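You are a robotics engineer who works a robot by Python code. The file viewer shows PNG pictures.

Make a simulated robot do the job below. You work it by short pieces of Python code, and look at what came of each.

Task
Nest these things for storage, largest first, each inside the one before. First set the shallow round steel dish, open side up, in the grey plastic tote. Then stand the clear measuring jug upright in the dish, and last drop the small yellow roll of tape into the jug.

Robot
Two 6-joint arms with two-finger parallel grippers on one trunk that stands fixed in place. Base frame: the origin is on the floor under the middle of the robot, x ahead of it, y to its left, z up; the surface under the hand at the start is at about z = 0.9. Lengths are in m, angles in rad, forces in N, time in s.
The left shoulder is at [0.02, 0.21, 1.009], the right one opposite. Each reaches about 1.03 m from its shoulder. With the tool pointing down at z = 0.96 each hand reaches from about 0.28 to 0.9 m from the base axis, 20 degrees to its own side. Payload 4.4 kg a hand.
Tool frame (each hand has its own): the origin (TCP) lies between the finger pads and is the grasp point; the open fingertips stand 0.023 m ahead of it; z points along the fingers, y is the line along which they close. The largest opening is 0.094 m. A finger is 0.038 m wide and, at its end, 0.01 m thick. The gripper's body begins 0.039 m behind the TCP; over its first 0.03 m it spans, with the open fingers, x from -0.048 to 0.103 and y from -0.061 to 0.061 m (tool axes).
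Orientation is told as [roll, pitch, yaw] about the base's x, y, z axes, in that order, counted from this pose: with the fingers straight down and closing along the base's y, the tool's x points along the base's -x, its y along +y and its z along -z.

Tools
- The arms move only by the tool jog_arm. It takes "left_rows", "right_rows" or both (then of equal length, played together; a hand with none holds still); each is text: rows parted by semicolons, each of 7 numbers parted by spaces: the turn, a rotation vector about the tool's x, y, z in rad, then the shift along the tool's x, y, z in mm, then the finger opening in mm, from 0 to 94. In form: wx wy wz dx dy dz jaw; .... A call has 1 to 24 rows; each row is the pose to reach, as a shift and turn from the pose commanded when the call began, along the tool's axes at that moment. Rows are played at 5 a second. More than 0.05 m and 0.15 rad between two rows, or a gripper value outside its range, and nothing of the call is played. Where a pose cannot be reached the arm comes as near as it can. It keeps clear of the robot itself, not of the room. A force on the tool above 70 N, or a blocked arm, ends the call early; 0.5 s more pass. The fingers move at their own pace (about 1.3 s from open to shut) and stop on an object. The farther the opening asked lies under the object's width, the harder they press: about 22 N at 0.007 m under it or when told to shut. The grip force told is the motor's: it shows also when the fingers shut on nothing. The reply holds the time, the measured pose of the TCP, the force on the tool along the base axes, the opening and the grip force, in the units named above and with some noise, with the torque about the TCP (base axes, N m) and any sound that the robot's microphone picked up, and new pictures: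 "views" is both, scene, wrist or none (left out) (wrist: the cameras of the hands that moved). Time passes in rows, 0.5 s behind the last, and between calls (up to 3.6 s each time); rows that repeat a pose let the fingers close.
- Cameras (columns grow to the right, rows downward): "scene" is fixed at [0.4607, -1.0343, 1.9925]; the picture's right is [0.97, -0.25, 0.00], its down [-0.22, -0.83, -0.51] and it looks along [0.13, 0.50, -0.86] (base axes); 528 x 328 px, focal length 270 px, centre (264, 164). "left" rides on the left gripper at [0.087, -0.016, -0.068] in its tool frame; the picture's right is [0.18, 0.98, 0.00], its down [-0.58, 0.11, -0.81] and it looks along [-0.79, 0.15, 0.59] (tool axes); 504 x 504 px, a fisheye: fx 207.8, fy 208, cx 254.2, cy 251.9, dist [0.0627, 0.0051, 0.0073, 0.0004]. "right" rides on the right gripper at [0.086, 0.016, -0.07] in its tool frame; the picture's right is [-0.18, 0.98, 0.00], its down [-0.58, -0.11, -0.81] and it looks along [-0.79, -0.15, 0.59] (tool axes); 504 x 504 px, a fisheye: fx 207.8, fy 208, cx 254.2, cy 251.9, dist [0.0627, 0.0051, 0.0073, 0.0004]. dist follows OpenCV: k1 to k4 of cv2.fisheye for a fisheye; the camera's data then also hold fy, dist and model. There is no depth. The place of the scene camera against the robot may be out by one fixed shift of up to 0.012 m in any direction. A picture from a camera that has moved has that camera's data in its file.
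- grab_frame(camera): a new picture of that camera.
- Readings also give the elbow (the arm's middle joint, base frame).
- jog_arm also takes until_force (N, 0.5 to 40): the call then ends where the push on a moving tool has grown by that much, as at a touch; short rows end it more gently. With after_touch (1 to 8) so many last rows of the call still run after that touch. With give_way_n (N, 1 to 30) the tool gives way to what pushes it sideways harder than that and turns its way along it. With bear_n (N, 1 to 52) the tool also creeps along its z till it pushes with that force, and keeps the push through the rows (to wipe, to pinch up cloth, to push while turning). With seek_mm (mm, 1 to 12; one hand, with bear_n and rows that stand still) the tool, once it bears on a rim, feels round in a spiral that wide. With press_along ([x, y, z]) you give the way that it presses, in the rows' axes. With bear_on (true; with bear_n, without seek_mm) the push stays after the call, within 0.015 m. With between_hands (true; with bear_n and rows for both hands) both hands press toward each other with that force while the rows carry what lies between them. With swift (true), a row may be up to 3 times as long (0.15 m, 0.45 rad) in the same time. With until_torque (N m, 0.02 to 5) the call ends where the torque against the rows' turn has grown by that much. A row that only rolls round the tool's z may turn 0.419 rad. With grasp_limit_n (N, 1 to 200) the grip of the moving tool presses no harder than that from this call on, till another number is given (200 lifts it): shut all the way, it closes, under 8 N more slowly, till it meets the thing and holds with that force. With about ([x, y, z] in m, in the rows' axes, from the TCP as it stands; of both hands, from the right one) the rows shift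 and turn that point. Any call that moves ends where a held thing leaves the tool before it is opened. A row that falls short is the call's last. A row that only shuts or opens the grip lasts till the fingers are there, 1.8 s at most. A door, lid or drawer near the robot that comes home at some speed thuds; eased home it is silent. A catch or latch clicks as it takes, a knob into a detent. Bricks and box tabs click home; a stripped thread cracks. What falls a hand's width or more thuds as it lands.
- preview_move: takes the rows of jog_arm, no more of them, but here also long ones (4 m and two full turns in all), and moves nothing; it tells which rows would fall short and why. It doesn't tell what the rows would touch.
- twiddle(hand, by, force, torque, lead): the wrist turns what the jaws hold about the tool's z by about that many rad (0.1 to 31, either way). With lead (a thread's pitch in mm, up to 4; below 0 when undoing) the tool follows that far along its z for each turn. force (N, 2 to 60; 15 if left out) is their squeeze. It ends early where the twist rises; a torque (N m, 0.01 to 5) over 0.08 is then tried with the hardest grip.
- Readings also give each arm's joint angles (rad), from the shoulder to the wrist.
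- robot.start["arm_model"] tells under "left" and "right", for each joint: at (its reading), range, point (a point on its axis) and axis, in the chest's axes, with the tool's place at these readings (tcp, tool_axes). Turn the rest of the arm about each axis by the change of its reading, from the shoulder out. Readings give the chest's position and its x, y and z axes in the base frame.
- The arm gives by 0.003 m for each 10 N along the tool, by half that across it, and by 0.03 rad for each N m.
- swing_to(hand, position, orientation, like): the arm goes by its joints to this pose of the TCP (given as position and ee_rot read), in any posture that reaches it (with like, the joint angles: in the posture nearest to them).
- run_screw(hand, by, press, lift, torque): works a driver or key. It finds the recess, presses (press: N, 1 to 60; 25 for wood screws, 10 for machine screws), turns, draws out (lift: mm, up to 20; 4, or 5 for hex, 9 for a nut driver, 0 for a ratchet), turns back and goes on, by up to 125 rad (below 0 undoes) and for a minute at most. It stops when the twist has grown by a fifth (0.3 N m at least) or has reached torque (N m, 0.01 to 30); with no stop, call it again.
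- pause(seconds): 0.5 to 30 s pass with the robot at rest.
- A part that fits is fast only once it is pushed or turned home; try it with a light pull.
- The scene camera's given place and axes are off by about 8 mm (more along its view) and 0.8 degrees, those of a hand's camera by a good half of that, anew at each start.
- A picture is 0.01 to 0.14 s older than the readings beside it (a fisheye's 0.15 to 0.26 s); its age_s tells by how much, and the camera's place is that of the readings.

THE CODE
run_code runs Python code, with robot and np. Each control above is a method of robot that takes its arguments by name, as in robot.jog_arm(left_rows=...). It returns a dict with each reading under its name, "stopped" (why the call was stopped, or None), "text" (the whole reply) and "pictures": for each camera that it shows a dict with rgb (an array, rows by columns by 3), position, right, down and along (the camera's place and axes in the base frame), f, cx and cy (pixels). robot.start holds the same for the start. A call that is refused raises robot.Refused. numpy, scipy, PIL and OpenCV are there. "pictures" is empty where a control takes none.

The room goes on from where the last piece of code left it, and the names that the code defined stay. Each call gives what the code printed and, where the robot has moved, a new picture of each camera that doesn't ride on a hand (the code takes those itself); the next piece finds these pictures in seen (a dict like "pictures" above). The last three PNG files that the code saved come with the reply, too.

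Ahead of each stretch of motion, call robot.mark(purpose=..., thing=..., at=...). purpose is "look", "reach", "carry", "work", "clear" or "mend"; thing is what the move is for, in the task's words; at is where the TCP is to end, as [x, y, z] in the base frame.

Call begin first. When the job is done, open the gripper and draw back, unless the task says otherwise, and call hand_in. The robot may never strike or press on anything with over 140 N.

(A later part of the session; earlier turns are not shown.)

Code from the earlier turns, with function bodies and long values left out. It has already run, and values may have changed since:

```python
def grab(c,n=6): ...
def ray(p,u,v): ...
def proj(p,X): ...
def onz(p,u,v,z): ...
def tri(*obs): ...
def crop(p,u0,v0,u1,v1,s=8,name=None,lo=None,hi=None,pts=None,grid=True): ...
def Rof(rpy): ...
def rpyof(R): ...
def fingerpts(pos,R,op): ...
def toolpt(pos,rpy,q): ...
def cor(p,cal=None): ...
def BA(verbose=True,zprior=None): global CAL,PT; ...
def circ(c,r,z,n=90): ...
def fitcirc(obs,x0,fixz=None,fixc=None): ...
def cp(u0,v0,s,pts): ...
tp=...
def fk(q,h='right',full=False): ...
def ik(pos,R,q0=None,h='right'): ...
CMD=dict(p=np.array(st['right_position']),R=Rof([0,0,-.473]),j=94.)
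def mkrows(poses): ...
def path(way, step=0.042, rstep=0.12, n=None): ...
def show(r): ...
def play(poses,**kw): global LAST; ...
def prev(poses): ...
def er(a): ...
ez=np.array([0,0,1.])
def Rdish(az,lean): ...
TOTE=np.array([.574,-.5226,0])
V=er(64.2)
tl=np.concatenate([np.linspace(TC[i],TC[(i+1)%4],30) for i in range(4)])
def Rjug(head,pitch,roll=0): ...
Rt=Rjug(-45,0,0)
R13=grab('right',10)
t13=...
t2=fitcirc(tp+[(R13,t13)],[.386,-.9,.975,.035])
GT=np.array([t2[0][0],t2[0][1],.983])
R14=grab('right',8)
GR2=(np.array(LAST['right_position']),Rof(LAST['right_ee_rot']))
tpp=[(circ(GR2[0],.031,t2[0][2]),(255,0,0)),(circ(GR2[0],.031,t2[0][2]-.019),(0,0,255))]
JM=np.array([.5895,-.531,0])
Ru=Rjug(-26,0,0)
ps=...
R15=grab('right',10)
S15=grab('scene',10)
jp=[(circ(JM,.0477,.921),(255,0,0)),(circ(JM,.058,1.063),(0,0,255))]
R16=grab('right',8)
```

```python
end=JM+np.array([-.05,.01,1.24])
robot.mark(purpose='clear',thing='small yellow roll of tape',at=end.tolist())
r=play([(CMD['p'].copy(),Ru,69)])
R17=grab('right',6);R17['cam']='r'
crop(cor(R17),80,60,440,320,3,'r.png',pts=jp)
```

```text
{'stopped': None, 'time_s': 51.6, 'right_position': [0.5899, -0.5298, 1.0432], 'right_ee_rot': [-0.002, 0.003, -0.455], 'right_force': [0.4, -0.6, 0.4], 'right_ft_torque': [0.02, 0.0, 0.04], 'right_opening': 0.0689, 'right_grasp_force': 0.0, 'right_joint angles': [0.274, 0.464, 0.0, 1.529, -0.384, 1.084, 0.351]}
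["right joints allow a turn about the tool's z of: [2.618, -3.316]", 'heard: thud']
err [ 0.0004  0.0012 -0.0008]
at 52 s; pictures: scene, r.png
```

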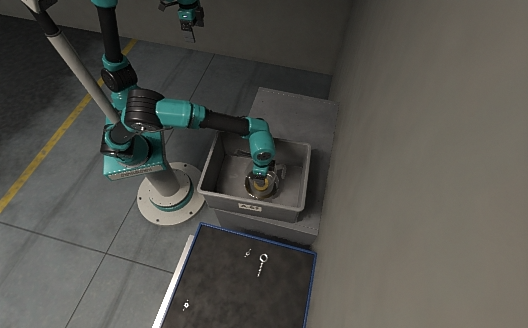

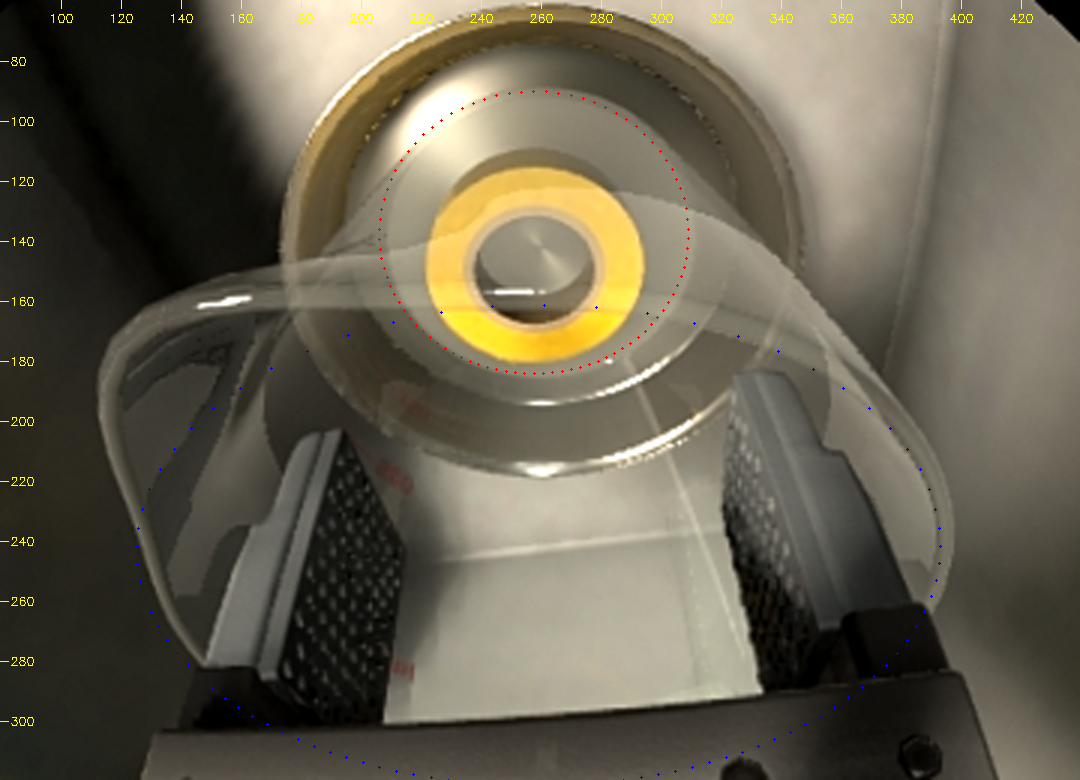

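```python
p0=CMD['p'].copy()
ps=[(p0+z*ez,Ru,69) for z in (.004,.012,.024,.040,.060)]
for t,j in [(.14,72),(.32,80),(.52,90),(.72,94),(.88,94),(.97,94),(1,94)]:
    a=p0+.06*ez;p=a+(end-a)*np.array([t*t,t*t,t]);ps.append((p,Ru,j))
robot.mark(purpose='clear',thing='small yellow roll of tape',at=end.tolist())
play(ps)
R18=grab('right',10);R18['cam']='r'
S18=grab('scene',10);S18['cam']='s'
crop(cor(R18),190,60,330,200,7,'r.png',pts=jp)
crop(cor(S18),150,110,340,328,5,'s.png',pts=[(tl,(255,0,0))])
```

```text
{'stopped': None, 'time_s': 54.4, 'right_position': [0.5393, -0.5216, 1.2407], 'right_ee_rot': [0.0, 0.0, -0.455], 'right_force': [-0.4, 0.7, 0.2], 'right_ft_torque': [0.01, -0.02, -0.01], 'right_opening': 0.0937, 'right_grasp_force': 0.0, 'right_joint angles': [0.164, 0.271, 0.0, 1.337, -0.347, 1.48, 0.314]}
["right joints allow a turn about the tool's z of: [2.618, -3.316]"]
err [-0.0002 -0.0006  0.0007]
at 54 s; pictures: scene, r.png, s.png
```

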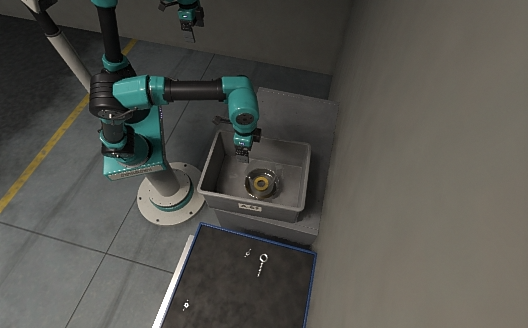

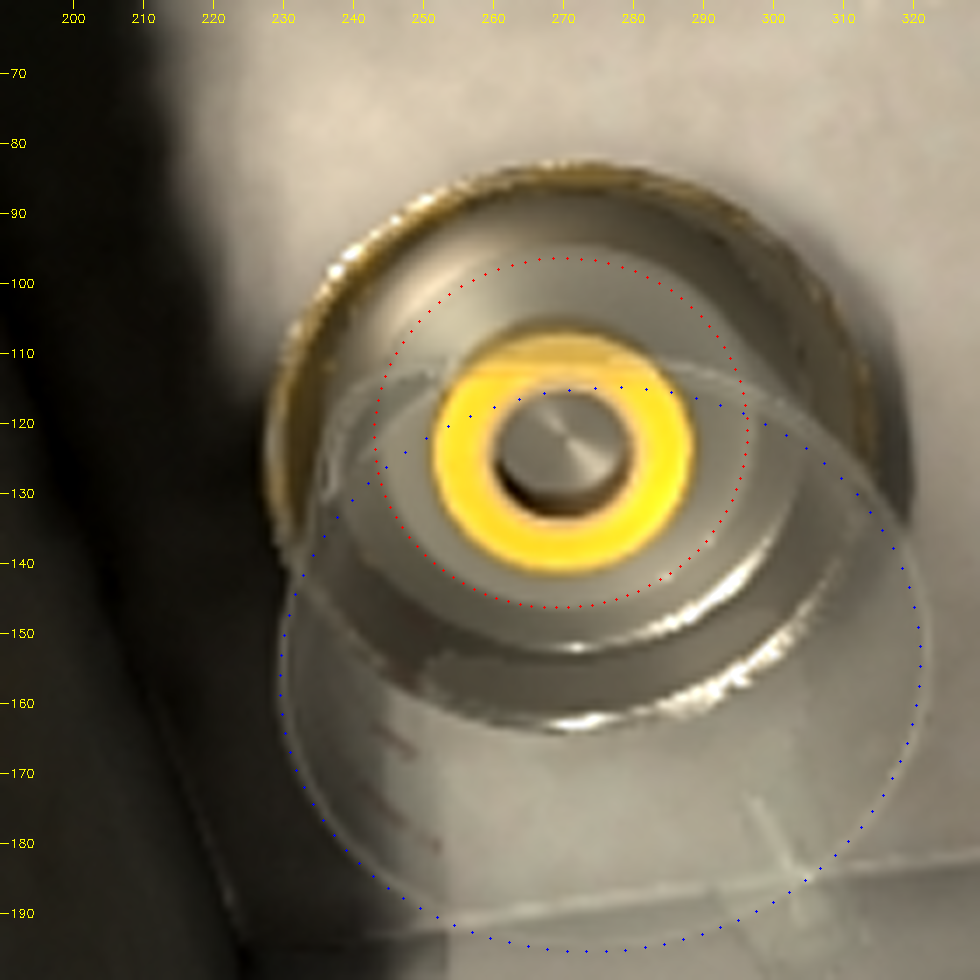

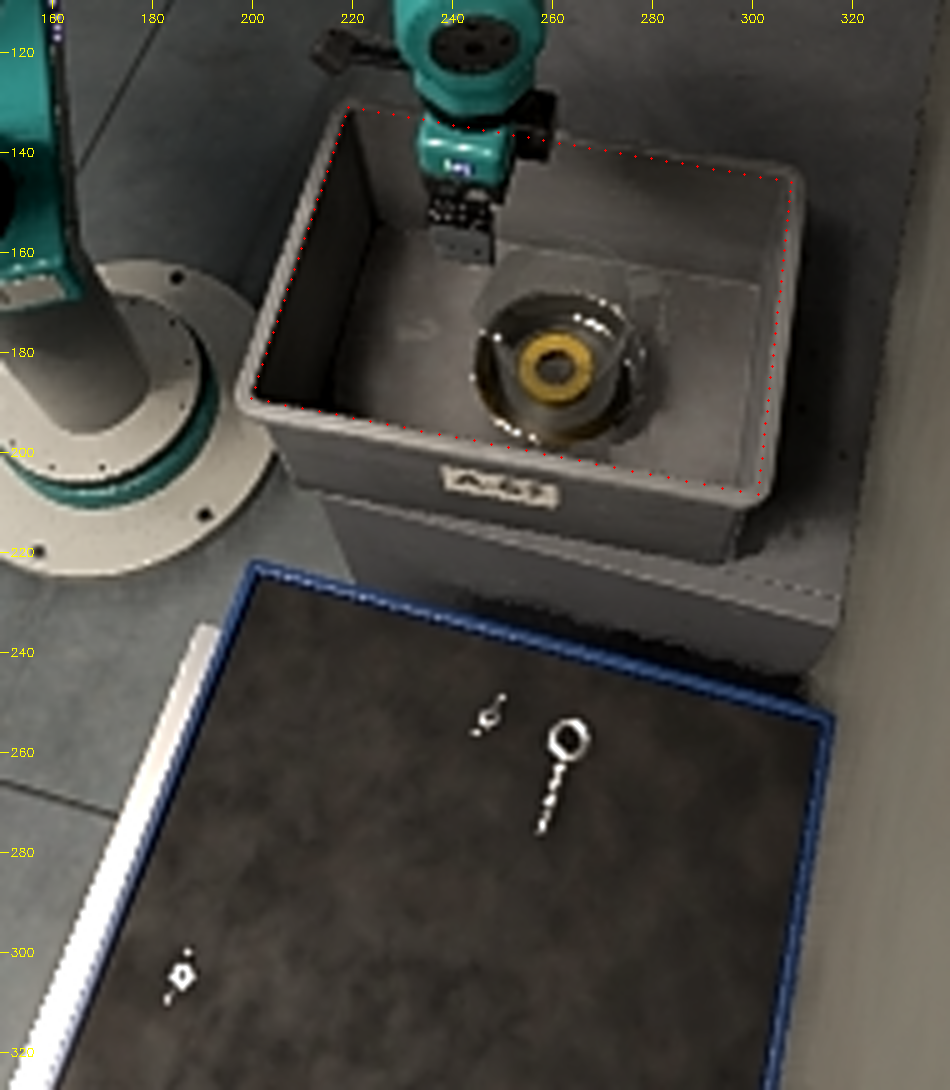

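Request:
hand_in()

```text
Handed in.
```

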